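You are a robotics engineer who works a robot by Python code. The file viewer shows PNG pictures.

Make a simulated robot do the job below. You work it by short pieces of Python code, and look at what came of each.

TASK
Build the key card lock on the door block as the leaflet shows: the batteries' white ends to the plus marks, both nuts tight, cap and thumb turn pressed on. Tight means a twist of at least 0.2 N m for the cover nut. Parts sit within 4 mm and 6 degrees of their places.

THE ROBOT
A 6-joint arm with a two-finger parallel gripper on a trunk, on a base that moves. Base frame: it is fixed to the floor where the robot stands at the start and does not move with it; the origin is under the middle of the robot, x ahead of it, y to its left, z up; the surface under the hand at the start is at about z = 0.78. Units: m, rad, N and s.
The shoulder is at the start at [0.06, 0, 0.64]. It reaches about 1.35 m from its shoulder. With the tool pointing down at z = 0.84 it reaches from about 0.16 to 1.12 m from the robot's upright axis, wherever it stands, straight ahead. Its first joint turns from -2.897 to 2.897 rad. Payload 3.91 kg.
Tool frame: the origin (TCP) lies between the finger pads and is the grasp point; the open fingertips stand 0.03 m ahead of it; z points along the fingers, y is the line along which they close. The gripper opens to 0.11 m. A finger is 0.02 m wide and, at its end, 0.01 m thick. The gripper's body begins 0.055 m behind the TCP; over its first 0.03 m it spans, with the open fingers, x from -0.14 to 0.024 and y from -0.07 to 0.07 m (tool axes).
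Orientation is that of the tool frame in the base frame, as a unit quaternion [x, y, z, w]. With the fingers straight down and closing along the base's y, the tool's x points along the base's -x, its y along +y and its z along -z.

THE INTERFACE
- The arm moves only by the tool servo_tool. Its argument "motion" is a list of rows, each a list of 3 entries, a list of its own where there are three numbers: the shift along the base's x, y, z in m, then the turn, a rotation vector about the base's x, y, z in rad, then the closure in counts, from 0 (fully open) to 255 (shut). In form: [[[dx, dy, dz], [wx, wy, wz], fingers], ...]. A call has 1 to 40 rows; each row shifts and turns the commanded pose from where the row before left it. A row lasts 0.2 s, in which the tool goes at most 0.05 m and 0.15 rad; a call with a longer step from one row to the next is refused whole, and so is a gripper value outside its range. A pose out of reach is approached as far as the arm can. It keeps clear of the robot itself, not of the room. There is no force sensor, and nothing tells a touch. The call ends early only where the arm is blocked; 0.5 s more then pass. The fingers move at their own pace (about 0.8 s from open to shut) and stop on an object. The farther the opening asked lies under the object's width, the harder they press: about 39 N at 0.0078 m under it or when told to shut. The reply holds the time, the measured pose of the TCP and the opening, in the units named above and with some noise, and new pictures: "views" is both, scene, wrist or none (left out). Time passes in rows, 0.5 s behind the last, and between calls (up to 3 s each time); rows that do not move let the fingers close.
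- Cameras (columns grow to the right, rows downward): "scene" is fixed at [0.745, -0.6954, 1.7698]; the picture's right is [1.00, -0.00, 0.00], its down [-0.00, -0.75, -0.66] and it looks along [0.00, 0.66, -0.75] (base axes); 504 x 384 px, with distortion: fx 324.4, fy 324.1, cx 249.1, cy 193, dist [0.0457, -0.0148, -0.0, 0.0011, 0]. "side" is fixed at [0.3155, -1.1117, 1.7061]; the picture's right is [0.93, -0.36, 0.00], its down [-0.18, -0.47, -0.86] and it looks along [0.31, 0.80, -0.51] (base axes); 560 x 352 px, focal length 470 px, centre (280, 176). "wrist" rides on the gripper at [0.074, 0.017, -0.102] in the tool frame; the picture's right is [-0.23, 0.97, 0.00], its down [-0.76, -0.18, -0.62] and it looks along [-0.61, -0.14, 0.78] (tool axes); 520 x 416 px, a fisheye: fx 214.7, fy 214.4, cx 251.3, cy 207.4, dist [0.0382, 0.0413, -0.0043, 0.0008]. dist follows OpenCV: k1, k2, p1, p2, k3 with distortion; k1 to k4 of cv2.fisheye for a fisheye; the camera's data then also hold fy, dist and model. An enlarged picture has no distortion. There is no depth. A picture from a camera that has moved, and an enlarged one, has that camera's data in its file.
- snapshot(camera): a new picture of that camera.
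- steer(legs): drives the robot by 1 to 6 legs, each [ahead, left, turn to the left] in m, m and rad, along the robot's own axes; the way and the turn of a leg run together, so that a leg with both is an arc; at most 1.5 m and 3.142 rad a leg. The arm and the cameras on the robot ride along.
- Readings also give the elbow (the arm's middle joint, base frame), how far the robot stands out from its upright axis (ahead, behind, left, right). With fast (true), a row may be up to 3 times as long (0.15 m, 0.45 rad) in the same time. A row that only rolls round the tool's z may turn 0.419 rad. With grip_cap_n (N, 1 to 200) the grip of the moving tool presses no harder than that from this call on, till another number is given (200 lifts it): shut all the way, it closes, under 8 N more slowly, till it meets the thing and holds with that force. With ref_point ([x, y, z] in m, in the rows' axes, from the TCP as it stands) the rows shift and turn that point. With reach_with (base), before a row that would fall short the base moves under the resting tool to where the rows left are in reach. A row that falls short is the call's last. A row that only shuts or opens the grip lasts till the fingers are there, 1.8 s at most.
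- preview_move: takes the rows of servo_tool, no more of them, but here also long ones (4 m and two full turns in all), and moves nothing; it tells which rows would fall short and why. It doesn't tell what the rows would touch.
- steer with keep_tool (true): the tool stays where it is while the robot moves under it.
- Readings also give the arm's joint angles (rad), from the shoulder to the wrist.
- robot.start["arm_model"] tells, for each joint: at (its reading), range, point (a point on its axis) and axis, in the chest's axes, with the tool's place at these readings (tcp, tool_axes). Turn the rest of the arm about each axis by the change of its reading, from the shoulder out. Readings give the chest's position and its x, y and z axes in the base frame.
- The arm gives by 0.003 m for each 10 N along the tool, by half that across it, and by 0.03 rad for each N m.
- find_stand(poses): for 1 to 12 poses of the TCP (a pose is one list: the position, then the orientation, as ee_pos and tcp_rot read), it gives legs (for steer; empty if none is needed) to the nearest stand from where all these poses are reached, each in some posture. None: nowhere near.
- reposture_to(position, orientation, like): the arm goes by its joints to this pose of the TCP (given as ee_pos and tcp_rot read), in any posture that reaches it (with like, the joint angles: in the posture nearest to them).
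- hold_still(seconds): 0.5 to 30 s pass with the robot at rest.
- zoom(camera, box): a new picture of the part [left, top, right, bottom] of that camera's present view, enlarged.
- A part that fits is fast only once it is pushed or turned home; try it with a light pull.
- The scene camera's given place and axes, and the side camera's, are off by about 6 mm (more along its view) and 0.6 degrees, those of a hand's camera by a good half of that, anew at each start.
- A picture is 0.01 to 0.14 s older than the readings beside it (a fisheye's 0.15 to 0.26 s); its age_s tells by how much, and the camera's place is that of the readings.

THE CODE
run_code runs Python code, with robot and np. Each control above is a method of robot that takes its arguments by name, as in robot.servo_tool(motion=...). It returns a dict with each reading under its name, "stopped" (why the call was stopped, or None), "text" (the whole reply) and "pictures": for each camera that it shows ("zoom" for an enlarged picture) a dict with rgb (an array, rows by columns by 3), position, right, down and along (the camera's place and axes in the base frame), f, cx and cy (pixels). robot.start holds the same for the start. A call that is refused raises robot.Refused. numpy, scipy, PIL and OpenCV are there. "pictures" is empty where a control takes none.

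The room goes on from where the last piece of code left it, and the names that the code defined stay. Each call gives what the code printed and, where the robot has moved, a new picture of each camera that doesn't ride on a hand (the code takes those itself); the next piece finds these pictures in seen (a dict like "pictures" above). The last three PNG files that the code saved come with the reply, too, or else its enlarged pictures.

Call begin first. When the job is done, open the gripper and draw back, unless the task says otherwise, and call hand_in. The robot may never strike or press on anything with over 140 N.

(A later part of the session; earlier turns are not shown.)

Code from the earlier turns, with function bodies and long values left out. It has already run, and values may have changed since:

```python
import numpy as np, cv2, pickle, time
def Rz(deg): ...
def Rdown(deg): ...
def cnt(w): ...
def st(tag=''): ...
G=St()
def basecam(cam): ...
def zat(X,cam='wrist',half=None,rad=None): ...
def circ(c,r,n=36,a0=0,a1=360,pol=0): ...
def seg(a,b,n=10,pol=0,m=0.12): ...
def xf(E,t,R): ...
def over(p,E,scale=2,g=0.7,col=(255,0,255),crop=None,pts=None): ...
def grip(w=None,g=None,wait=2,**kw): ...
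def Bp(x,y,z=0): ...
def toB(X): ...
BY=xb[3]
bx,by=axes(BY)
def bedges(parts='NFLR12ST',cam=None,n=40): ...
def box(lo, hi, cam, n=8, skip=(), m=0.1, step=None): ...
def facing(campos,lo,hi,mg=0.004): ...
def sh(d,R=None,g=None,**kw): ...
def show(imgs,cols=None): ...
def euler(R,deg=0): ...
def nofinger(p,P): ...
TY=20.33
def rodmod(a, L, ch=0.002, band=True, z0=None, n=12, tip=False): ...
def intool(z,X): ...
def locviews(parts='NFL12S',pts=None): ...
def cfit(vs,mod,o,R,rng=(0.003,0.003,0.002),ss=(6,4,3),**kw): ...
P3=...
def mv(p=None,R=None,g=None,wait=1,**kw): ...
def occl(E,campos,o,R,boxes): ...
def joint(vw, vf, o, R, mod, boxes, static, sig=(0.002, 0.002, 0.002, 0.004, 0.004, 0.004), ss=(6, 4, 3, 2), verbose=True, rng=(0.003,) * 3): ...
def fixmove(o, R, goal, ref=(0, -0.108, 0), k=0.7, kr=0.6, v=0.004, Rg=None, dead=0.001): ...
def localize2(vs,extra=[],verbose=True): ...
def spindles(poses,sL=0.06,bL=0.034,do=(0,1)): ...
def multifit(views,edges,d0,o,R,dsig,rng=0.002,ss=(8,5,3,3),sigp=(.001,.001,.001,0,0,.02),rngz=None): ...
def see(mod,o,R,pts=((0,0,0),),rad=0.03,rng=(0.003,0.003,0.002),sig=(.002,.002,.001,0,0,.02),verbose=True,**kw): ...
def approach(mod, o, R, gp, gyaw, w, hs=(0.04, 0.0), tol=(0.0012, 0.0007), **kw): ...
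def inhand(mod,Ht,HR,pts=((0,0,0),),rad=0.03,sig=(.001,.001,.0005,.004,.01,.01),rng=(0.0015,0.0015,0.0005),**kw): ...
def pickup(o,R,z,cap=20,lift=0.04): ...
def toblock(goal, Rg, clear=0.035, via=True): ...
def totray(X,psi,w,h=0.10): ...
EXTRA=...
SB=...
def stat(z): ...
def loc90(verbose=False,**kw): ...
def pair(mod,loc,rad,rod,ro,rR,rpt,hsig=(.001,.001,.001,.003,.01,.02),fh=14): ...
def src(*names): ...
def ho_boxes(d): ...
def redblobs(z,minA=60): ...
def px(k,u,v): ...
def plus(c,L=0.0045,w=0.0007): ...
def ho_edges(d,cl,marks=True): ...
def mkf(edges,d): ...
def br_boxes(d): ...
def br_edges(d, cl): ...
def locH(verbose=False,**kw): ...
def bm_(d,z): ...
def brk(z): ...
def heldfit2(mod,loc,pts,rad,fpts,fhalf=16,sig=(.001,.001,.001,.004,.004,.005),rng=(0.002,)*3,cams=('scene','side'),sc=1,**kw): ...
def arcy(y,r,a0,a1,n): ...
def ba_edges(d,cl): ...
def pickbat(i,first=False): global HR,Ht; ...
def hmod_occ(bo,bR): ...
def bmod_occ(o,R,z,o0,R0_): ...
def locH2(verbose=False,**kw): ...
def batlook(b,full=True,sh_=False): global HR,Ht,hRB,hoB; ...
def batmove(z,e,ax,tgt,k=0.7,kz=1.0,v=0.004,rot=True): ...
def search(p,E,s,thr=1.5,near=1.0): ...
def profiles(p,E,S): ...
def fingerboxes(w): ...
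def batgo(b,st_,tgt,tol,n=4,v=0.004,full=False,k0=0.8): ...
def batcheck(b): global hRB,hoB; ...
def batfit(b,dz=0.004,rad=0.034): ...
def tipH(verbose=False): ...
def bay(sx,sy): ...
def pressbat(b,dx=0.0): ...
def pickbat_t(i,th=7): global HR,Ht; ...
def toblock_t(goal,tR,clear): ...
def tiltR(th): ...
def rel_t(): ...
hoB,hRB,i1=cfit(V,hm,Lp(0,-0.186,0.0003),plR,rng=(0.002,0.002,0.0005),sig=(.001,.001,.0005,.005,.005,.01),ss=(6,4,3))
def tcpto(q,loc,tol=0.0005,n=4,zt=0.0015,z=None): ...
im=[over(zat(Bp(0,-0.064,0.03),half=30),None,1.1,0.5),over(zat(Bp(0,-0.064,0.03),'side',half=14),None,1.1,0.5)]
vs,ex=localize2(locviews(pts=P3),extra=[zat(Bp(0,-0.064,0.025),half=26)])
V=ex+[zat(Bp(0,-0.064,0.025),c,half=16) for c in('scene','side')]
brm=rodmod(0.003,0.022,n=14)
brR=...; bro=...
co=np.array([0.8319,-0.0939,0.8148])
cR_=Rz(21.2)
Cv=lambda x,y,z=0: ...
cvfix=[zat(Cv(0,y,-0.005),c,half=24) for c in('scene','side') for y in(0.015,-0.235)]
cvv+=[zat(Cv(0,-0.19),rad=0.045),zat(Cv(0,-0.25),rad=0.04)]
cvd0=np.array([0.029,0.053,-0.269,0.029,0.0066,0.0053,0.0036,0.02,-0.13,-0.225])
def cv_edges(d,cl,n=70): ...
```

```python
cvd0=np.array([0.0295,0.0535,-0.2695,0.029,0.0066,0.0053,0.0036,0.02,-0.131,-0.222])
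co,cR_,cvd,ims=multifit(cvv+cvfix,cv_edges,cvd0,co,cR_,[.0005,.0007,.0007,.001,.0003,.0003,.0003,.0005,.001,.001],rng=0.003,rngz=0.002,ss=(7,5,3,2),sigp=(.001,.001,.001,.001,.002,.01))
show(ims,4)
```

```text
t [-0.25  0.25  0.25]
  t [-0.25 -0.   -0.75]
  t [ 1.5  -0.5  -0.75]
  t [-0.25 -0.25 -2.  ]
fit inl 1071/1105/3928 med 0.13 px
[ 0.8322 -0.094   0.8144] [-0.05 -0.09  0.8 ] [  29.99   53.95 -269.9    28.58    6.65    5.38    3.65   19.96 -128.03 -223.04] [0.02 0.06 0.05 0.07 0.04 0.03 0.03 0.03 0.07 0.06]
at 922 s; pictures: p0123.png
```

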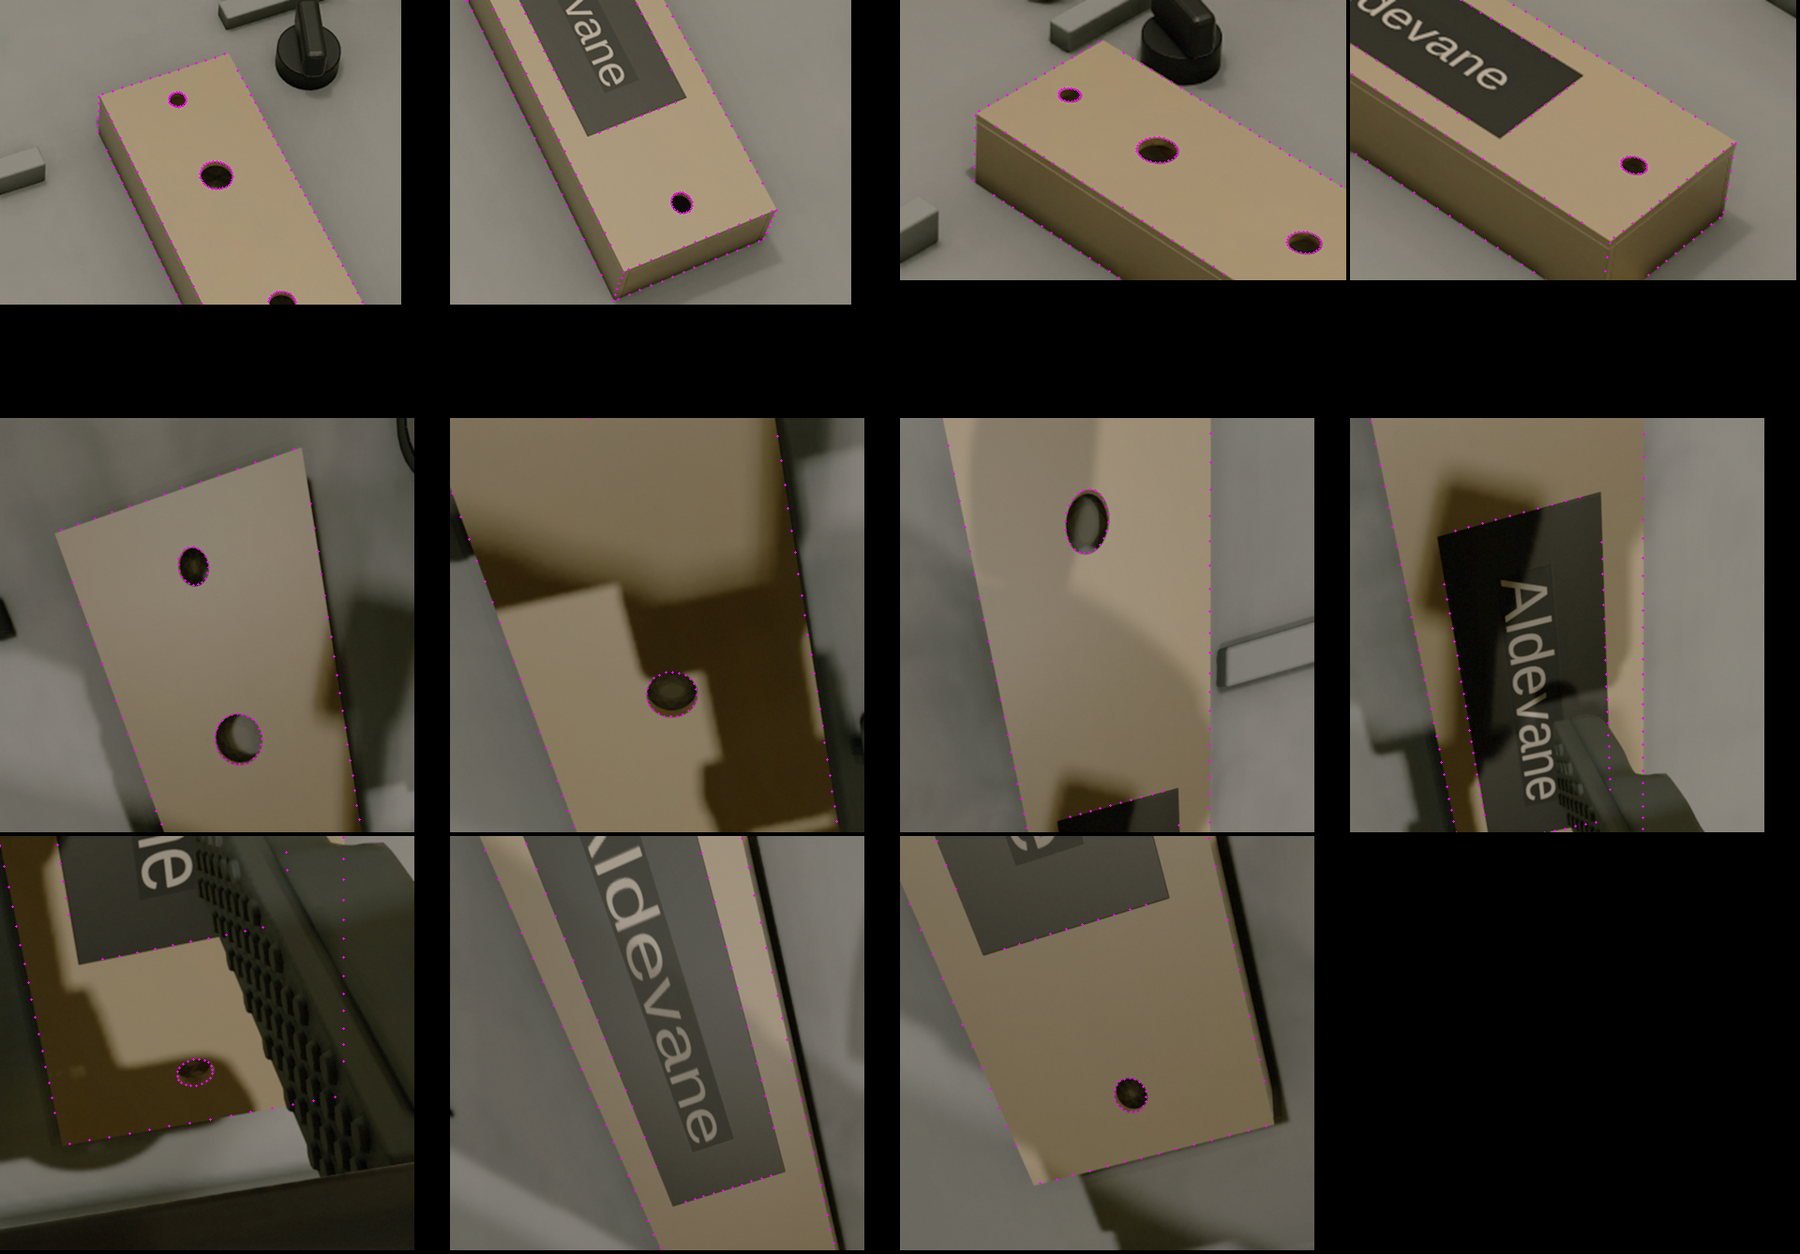

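```python
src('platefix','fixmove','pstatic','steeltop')
cvmod=mkf(lambda d,cl:cv_edges(d,cl,110),cvd)
cgp=np.array([0,-0.108,0.03-0.013])
ck=dict(pts=((0,-0.064,0),(0,-0.005,0),(0,-0.15,0)),rad=0.042,ss=(5,4,3))
mv(Cv(0,-0.108,0.08),Rdown(21.13-90),g=cnt(0.072))
o,R,vs,e=approach(cvmod,co,cR_,cgp,-90,0.072,hs=(0.035,0.017),**ck); st()
show([over(z,cvmod(o,R,z,o,R),1.1) for z in vs]+[over(zat(Cv(0,-0.108),c,half=26),None,1.1) for c in('scene','side')],3)
```

```text
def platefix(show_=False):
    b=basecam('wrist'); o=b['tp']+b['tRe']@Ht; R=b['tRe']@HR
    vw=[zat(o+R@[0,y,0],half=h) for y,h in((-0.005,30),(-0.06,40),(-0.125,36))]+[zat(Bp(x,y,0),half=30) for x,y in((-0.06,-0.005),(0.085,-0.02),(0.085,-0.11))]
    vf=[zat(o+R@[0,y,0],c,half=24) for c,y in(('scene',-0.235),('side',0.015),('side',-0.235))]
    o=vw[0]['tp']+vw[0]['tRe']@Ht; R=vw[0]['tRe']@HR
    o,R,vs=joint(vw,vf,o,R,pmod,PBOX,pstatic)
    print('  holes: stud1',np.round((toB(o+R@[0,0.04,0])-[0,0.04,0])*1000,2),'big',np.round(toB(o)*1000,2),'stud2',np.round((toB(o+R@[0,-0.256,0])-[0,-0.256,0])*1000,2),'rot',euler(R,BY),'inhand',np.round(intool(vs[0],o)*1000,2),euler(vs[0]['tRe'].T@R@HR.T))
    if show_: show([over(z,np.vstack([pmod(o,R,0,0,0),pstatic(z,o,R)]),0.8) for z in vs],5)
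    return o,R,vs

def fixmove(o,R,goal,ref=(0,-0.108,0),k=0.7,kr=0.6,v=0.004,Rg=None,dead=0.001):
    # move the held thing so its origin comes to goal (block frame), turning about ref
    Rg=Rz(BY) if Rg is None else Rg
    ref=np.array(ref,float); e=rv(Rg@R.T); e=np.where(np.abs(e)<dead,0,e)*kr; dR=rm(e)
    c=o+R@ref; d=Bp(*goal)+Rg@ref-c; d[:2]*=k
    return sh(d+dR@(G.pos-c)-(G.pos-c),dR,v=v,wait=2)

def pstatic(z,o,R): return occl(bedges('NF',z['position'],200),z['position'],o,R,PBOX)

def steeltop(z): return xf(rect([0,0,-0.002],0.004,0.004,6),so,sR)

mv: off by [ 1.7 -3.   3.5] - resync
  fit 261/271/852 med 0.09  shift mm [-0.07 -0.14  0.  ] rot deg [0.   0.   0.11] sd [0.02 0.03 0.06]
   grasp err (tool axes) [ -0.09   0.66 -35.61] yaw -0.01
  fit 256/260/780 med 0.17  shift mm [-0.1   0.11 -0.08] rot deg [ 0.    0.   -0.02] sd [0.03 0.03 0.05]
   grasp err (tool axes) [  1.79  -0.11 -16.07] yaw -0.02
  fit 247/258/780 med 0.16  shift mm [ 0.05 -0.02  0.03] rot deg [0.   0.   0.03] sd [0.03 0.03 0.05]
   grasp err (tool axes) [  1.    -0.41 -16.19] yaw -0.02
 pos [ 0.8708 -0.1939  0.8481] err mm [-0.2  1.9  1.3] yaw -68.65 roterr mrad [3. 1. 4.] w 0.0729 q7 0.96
at 929 s; pictures: scene, side, p0124.png
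```

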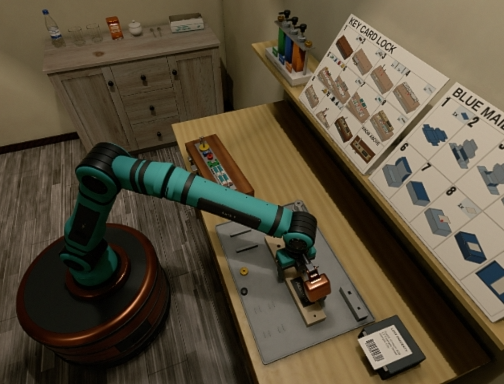

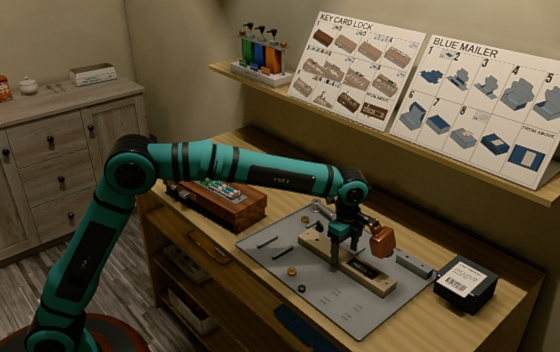

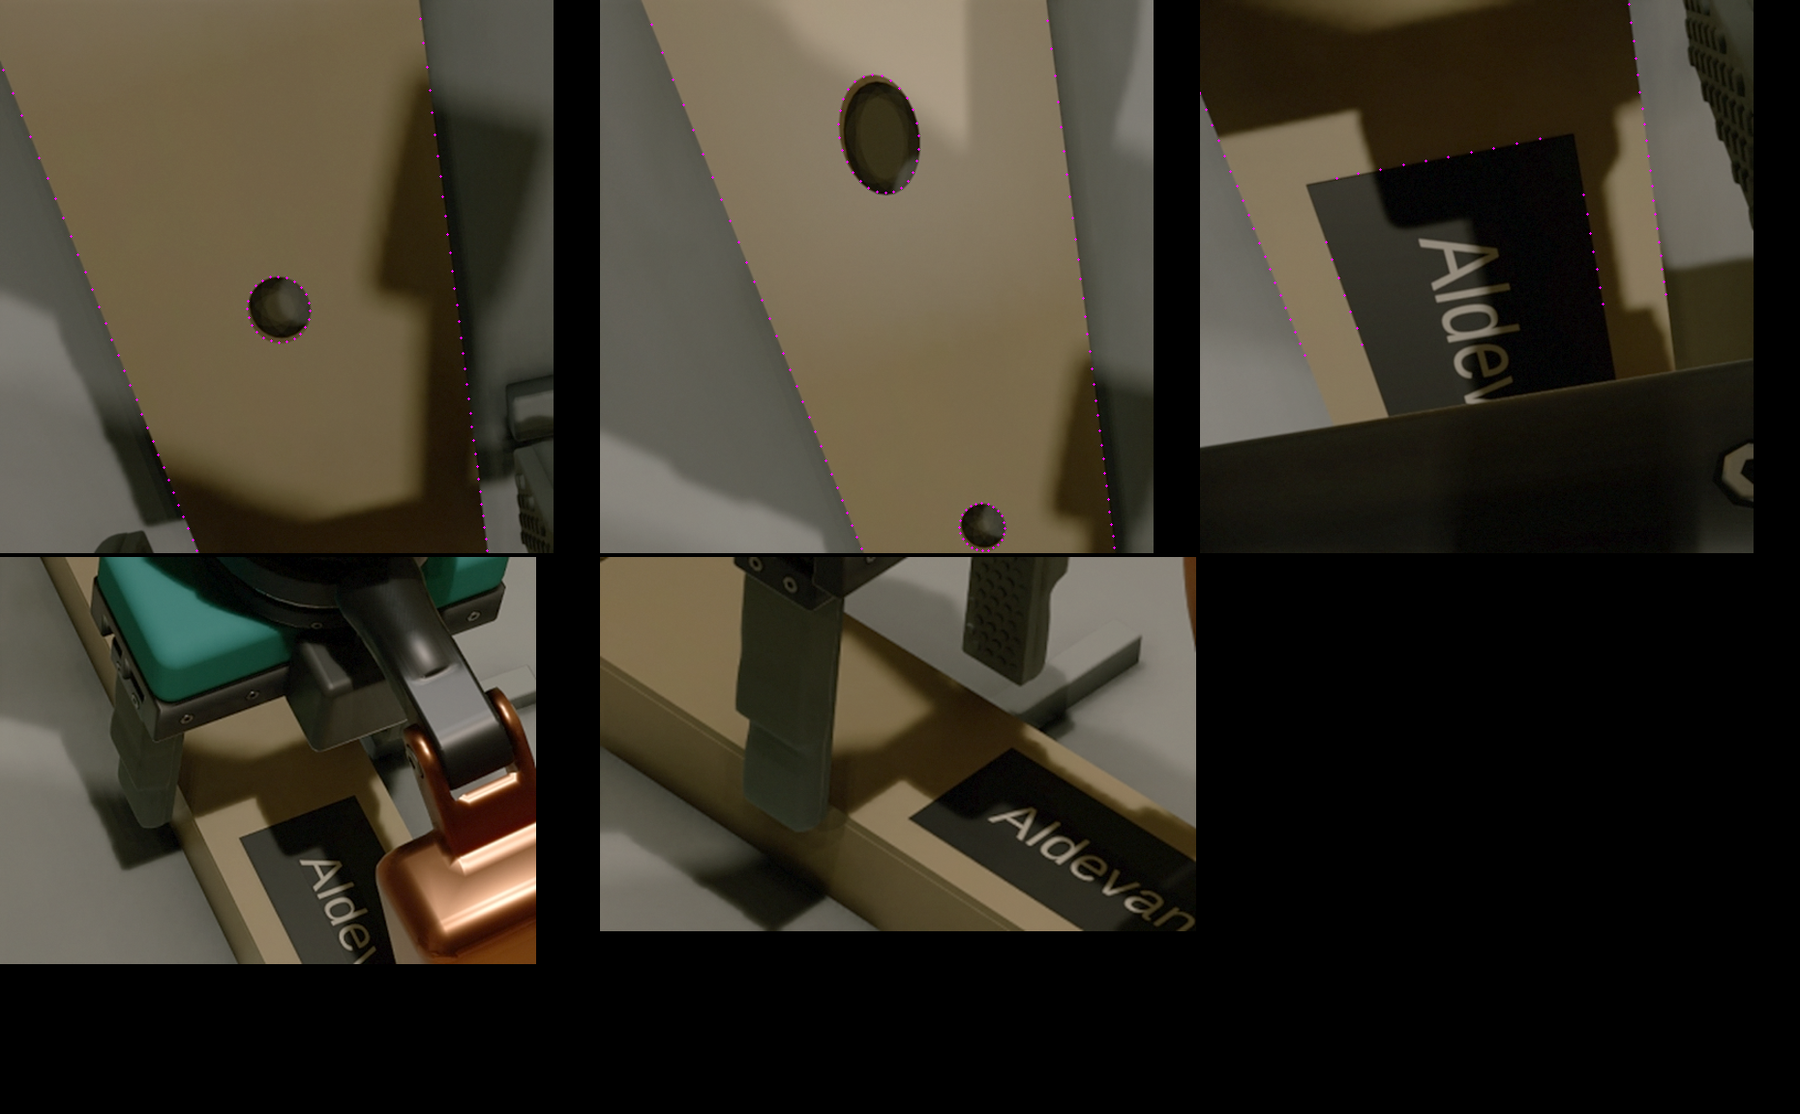

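```python
sh(-0.6*(vs[0]['tRe']@[e[0],e[1],0])+[0,0,-0.0162],v=0.005,wait=2); o,R,vs=see(cvmod,o,R,**ck); e=(vs[0]['tp']-(o+R@cgp))@vs[0]['tRe']; print(np.round(e*1000,2)); st()
Ht,HR=pickup(o,R,vs[0],cap=25,lift=0.04); Ht[1]=0; st()
Ht,HR,ims=inhand(cvmod,Ht,HR,pts=ck['pts'],rad=0.042,sig=(.001,.001,.001,.005,.01,.005),rng=(0.002,0.002,0.002),ss=(7,5,4,3))
show(ims+[over(zat(Cv(0,-0.108,0.03),c,half=55),None,1.1) for c in('scene','side')],3)
```

```text
fit 236/241/717 med 0.12  shift mm [-0.05  0.06  0.06] rot deg [0.   0.   0.02] sd [0.03 0.03 0.05]
[1.42 0.57 0.97]
 pos [ 0.872  -0.1956  0.8312] err mm [0.6 0.7 0.6] yaw -68.65 roterr mrad [3. 1. 4.] w 0.0729 q7 0.96
gripped w 0.0598
lifted w 0.0598
 pos [ 0.8712 -0.1948  0.8719] err mm [-0.2  1.5  1.3] yaw -68.72 roterr mrad [ 5. -3.  3.] w 0.0598 q7 0.96
  fit 216/221/669 med 0.12  shift mm [ 0.09  0.11 -0.28] rot deg [-0.13  0.04  0.  ] sd [0.04 0.03 0.1 ]
   in hand [106.86  -0.14  16.19] turned [-0.13  0.04  0.  ]
at 935 s; pictures: scene, side, p0125.png
```

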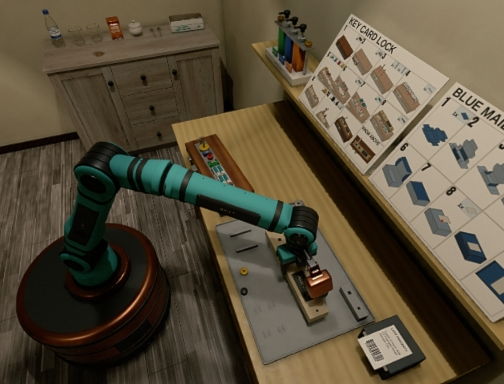

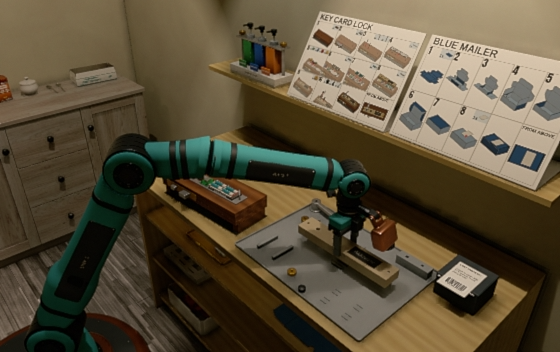

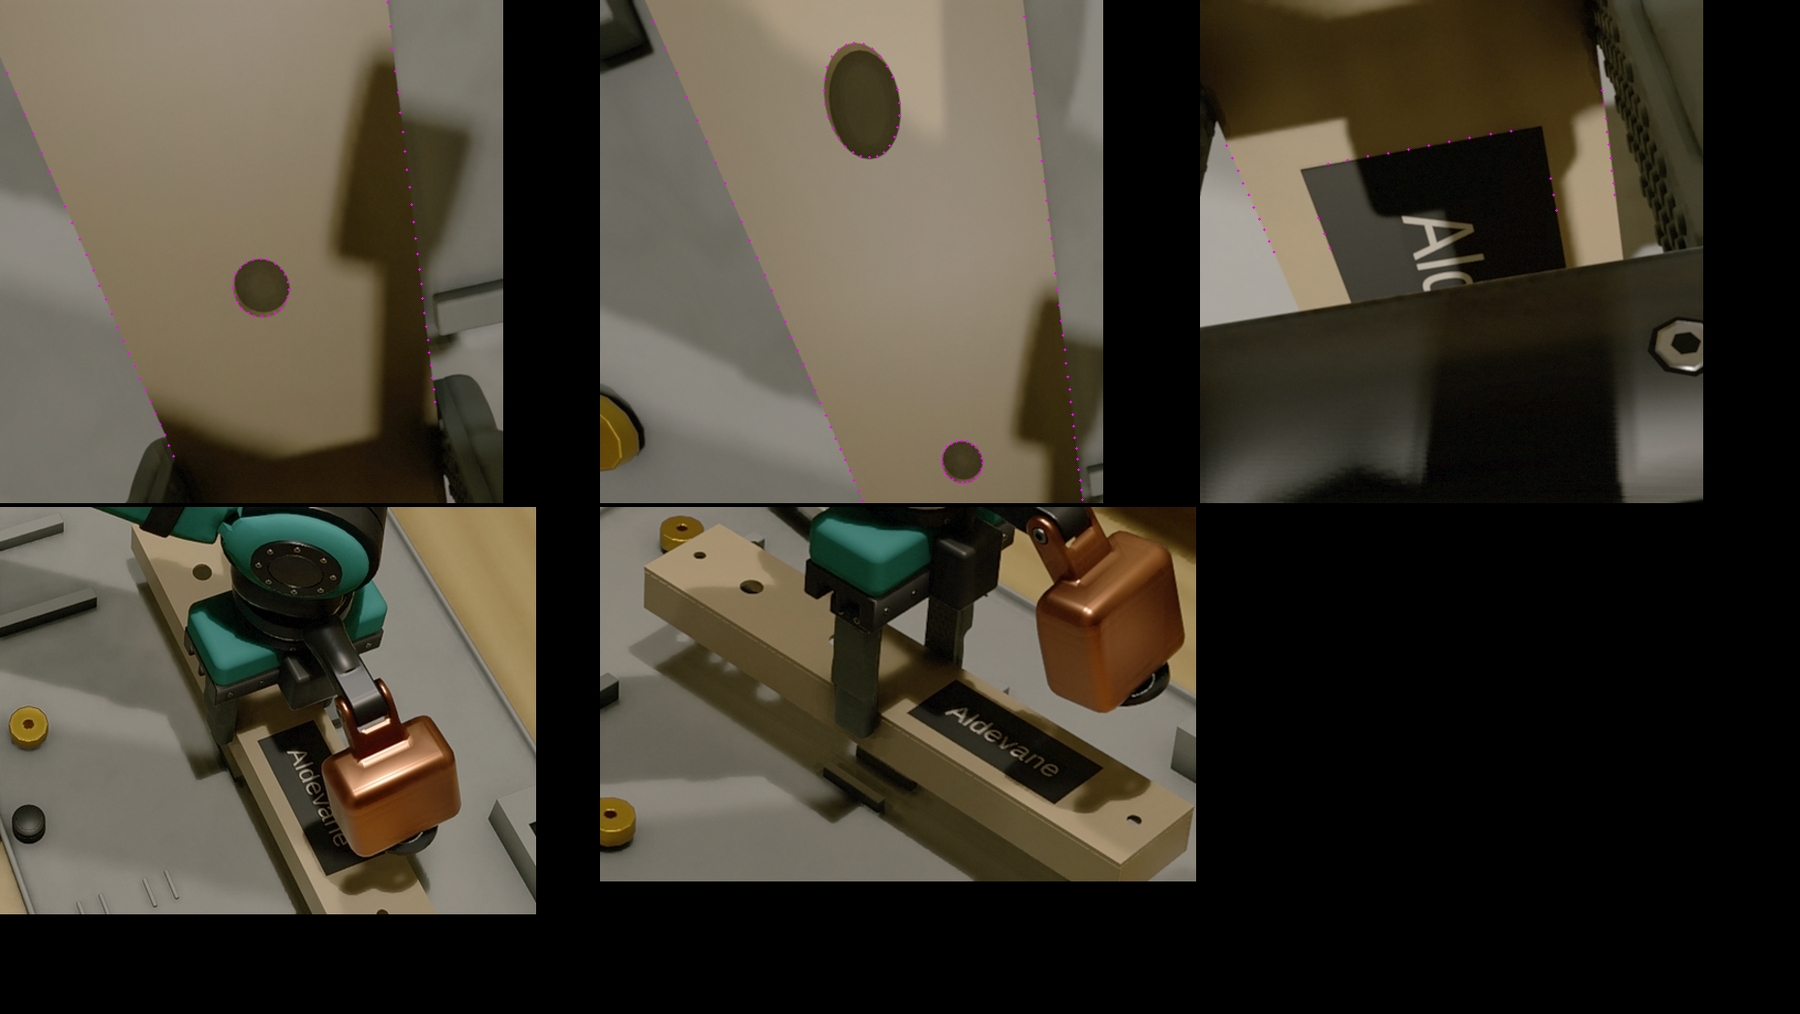

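```python
CBOX=[([-0.030,-0.270,-0.0286],[0.030,0.054,0])]
G.heldbox=CBOX
toblock(Bp(0,0,0.0286),Rz(BY),clear=0.085)
def cstatic(z,o,R):
    E=np.vstack([bedges('NF',z['position'],200),EXTRA['bolt'](z)])
    return occl(E[nofinger(z,E[:,:3])],z['position'],o,R,CBOX)
def coverfix(show_=False):
    global Ht,HR
    b=basecam('wrist'); o=b['tp']+b['tRe']@Ht; R=b['tRe']@HR
    vw=[zat(o+R@[0,y,0],half=h) for y,h in((-0.005,34),(-0.06,44),(-0.125,36))]+[zat(Bp(x,y,0),half=30) for x,y in((-0.06,-0.005),(-0.065,-0.08),(0.085,-0.02),(0.085,-0.11))]
    vf=[zat(o+R@[0,y,-0.008],c,half=24) for c,y in(('scene',-0.235),('side',0.015),('side',-0.235))]
    o=vw[0]['tp']+vw[0]['tRe']@Ht; R=vw[0]['tRe']@HR
    o,R,vs=joint(vw,vf,o,R,cvmod,CBOX,cstatic)
    H=intool(vs[0],o); HRn=vs[0]['tRe'].T@R
    print('  holes: stud1',np.round((toB(o+R@[0,0.04,0])-[0,0.04,0])*1000,2),'big',np.round(toB(o)*1000,2),'stud2',np.round((toB(o+R@[0,-0.256,0])-[0,-0.256,0])*1000,2),'rot',euler(R,BY),'inhand',np.round(H*1000,2),euler(HRn@HR.T),'lag %.1f'%((vs[0]['tp']-G.cp)[2]*1000))
    Ht,HR=H,HRn
    if show_: show([over(z,np.vstack([cvmod(o,R,z,o,R),cstatic(z,o,R)]),0.8) for z in vs],4)
    return o,R,vs
o,R,vs=coverfix(True)
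```

```text
joint 787/804 med 0.17 t [ 0.25  1.5  -0.5 ] sd [0.05 0.09 0.06]
  holes: stud1 [  0.62   0.28 112.11] big [  0.31   0.28 112.22] stud2 [ -1.63   0.29 112.92] rot [-0.16 -0.36 -0.43] inhand [106.86  -0.06  16.04] [0.05 0.06 0.03] lag 0.5
at 943 s; pictures: scene, side, p0126.png
```

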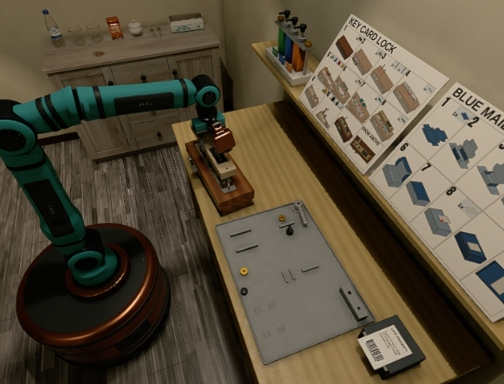

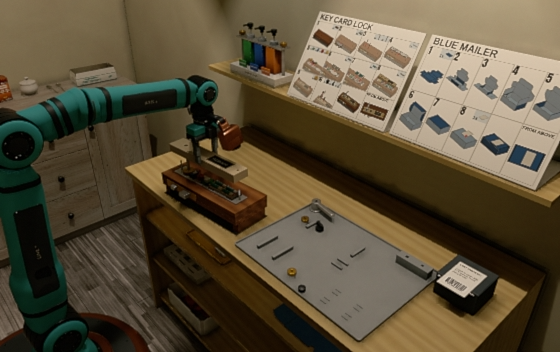

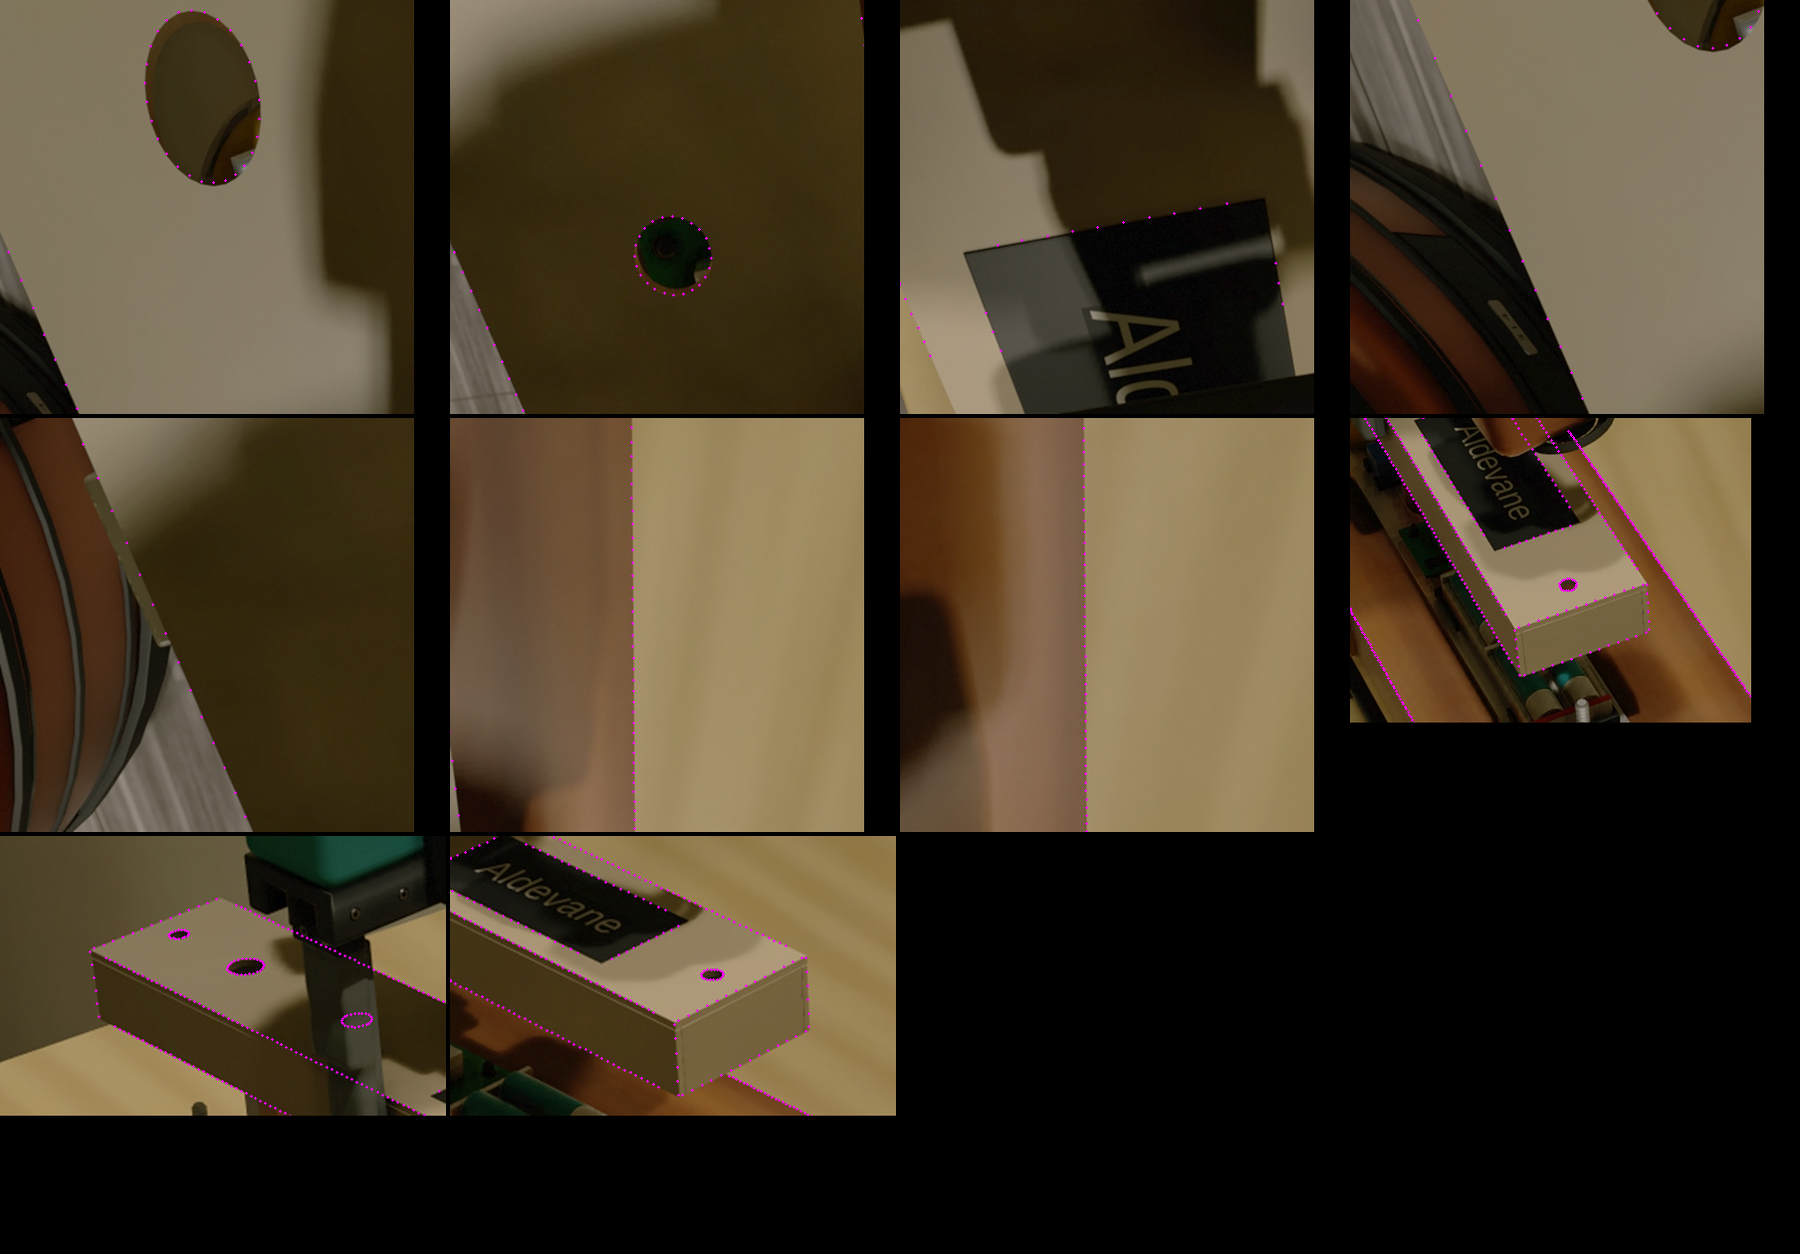

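```python
def cerr(o,R,goal):
    return max(np.abs((toB(o+R@[0,y,0])-[0,y,0]-np.array(goal))[:2]).max() for y in(0.04,-0.256))
def calign(o,R,goal,tol,n=4,v=0.006,zt=0.0015):
    for i in range(n):
        if cerr(o,R,goal)<tol and abs(toB(o)[2]-goal[2])<zt: break
        fixmove(o,R,goal,k=0.8 if i==0 else 0.6,kr=0.7 if i==0 else 0.55,v=v); o,R,vs=coverfix()
    return o,R
o,R=calign(o,R,(0.0001,0.0003,0.079),0.0006,v=0.008)
o,R,vs=coverfix(True)
```

```text
joint 745/799 med 0.22 t [ 0.25  0.5  -0.75] sd [0.05 0.07 0.06]
  holes: stud1 [ 1.28  1.4  78.68] big [ 1.34  1.4  78.81] stud2 [ 1.74  1.4  79.63] rot [-0.18 -0.25  0.09] inhand [106.77  -0.22  16.13] [-0.   -0.01 -0.05] lag 0.8
  joint 754/786 med 0.23 t [0.   0.   0.75] sd [0.05 0.07 0.06]
  holes: stud1 [ 0.8  -0.22 79.11] big [ 0.84 -0.22 79.11] stud2 [ 1.05 -0.22 79.11] rot [0.   0.23 0.05] inhand [106.72  -0.19  16.35] [-0.05 -0.01  0.02] lag 1.1
  joint 754/787 med 0.20 t [0.  0.5 0. ] sd [0.05 0.08 0.06]
  holes: stud1 [ 0.86 -0.13 78.92] big [ 0.92 -0.13 78.9 ] stud2 [ 1.27 -0.13 78.76] rot [0.03 0.22 0.08] inhand [106.69  -0.17  16.25] [-0.04 -0.   -0.02] lag 0.8
  joint 763/787 med 0.19 t [-0.25  1.    0.5 ] sd [0.05 0.07 0.06]
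  holes: stud1 [-1.32  1.   79.38] big [-1.26  1.   79.55] stud2 [-0.9   1.   80.64] rot [-0.24 -0.14  0.08] inhand [106.7   -0.16  16.33] [0.06 0.   0.03] lag 1.9
  joint 756/787 med 0.21 t [-0.25  1.    0.5 ] sd [0.05 0.07 0.06]
  holes: stud1 [-1.34  0.91 79.42] big [-1.28  0.91 79.58] stud2 [-0.88  0.91 80.57] rot [-0.22 -0.16  0.09] inhand [106.68  -0.14  16.27] [ 0.01  0.   -0.  ] lag 1.8
at 947 s; pictures: scene, side, p0127.png
```

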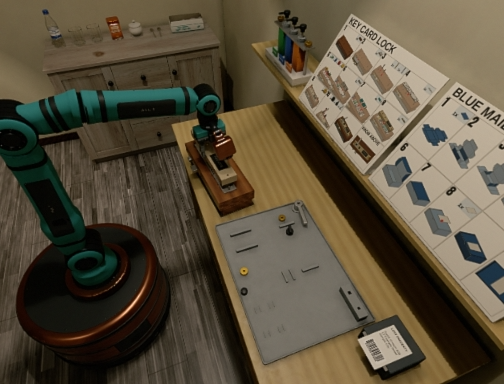

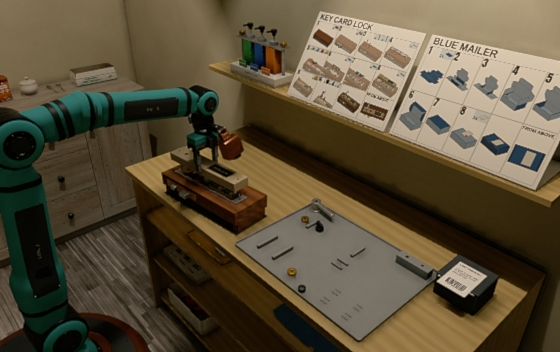

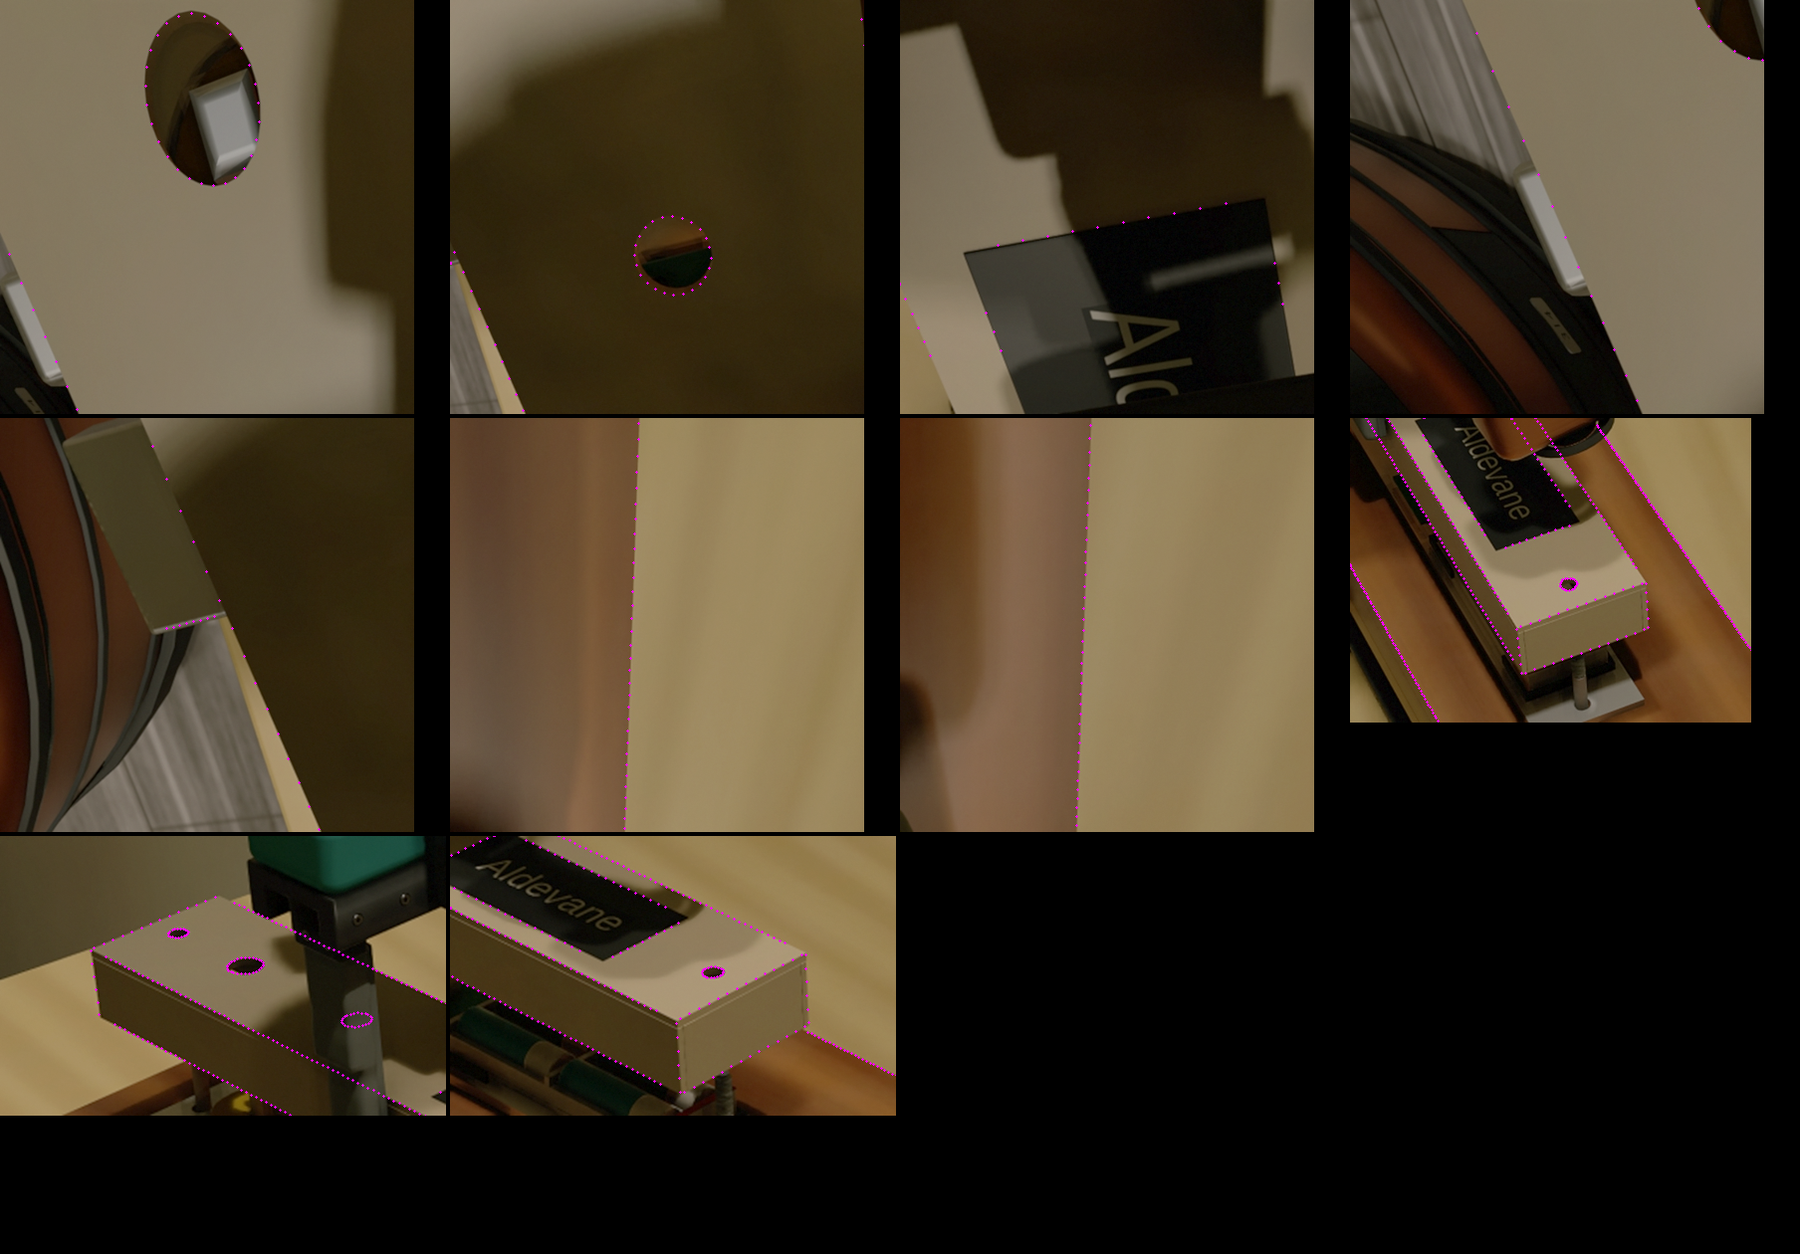

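```python
for zt in (0.0765,0.073,0.068,0.058,0.049):
    fixmove(o,R,(0.0001,0.0003,zt),k=0.55,kr=0.4,v=0.002 if zt>0.06 else 0.003,dead=0.002); o,R,vs=coverfix(zt==0.049)
    if (vs[0]['tp']-G.cp)[2]>0.0045 or abs(euler(R,BY)[0])>0.8: print('stop'); break
```

```text
joint 753/783 med 0.22 t [0.5  0.75 0.5 ] sd [0.05 0.07 0.06]
  holes: stud1 [-0.17  0.91 75.67] big [-0.11  0.91 75.81] stud2 [ 0.25  0.91 76.71] rot [-0.2  -0.11  0.08] inhand [106.7   -0.16  16.32] [-0.04 -0.    0.  ] lag 1.6
  joint 869/902 med 0.20 t [ 0.5   1.   -0.25] sd [0.04 0.06 0.05]
  holes: stud1 [ 0.3   0.12 72.4 ] big [ 0.36  0.12 72.54] stud2 [ 0.78  0.12 73.43] rot [-0.2  -0.12  0.09] inhand [106.7   -0.27  16.54] [-0.05 -0.06 -0.03] lag 1.6
  joint 839/877 med 0.23 t [ 2.   1.5 -1. ] sd [0.04 0.06 0.05]
  holes: stud1 [ 0.36  0.52 69.79] big [ 0.4   0.52 69.48] stud2 [ 0.66  0.53 67.53] rot [0.44 0.18 0.06] inhand [106.82  -0.32  16.77] [0.12 0.05 0.05] lag 2.6
  joint 823/849 med 0.18 t [-0.25  0.    0.75] sd [0.04 0.06 0.05]
  holes: stud1 [ 0.02 -0.65 58.01] big [ 0.08 -0.65 57.86] stud2 [ 0.51 -0.65 56.93] rot [ 0.21 -0.19  0.09] inhand [106.78  -0.29  16.63] [-0.03  0.05 -0.01] lag 2.0
  joint 812/850 med 0.24 t [ 0.    1.   -0.25] sd [0.04 0.05 0.04]
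  holes: stud1 [-0.25  1.72 47.68] big [-0.19  1.72 47.84] stud2 [ 0.24  1.72 48.87] rot [-0.23  0.12  0.1 ] inhand [106.69  -0.12  16.25] [ 0.03 -0.02 -0.  ] lag 0.8
at 954 s; pictures: scene, side, p0128.png
```

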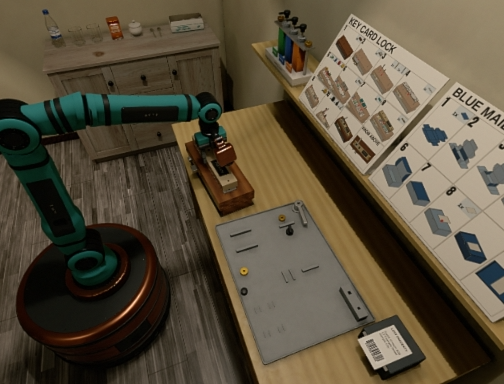

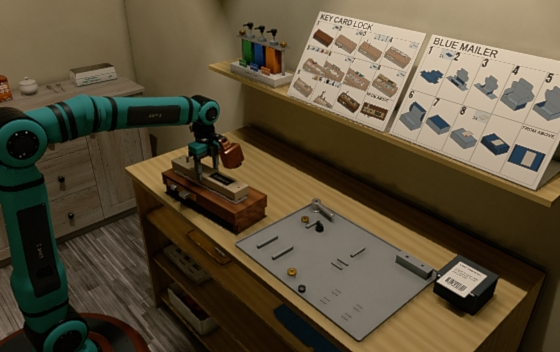

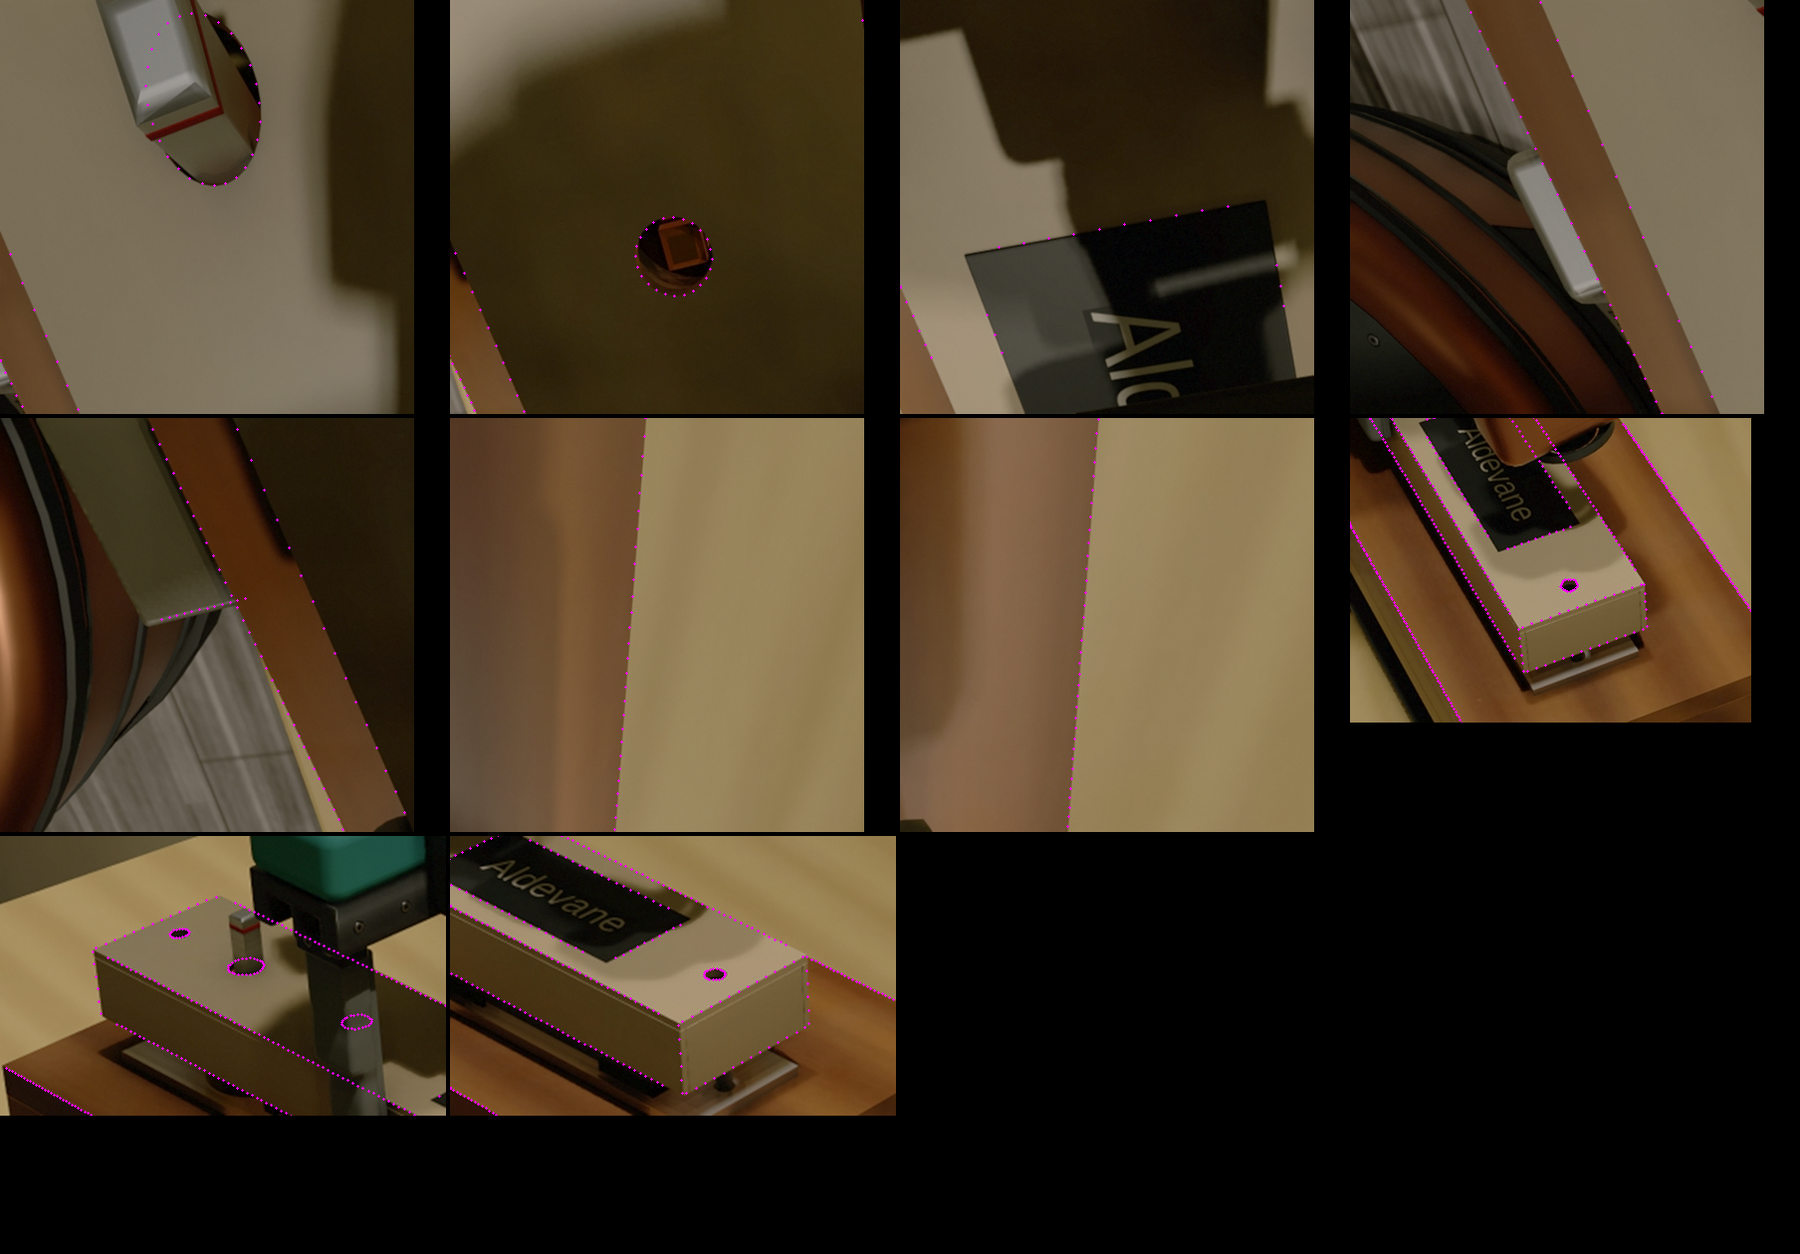

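```python
for i in range(5):
    if cerr(o,R,(0,0.0001,0))<0.0006: break
    fixmove(o,R,(0,0.0001,0.0465),k=0.55,kr=0.4,v=0.002,dead=0.002); o,R,vs=coverfix()
```

```text
joint 806/846 med 0.20 t [-0.25  0.75 -0.5 ] sd [0.04 0.05 0.04]
  holes: stud1 [ 0.12 -0.04 47.68] big [ 0.17 -0.04 47.52] stud2 [ 0.5  -0.04 46.53] rot [ 0.22 -0.05  0.07] inhand [106.7   -0.1   16.12] [-0.05  0.06  0.  ] lag 1.4
at 955 s; pictures: scene, side, 2732_zoom.png, 2733_zoom.png, 2734_zoom.png
```

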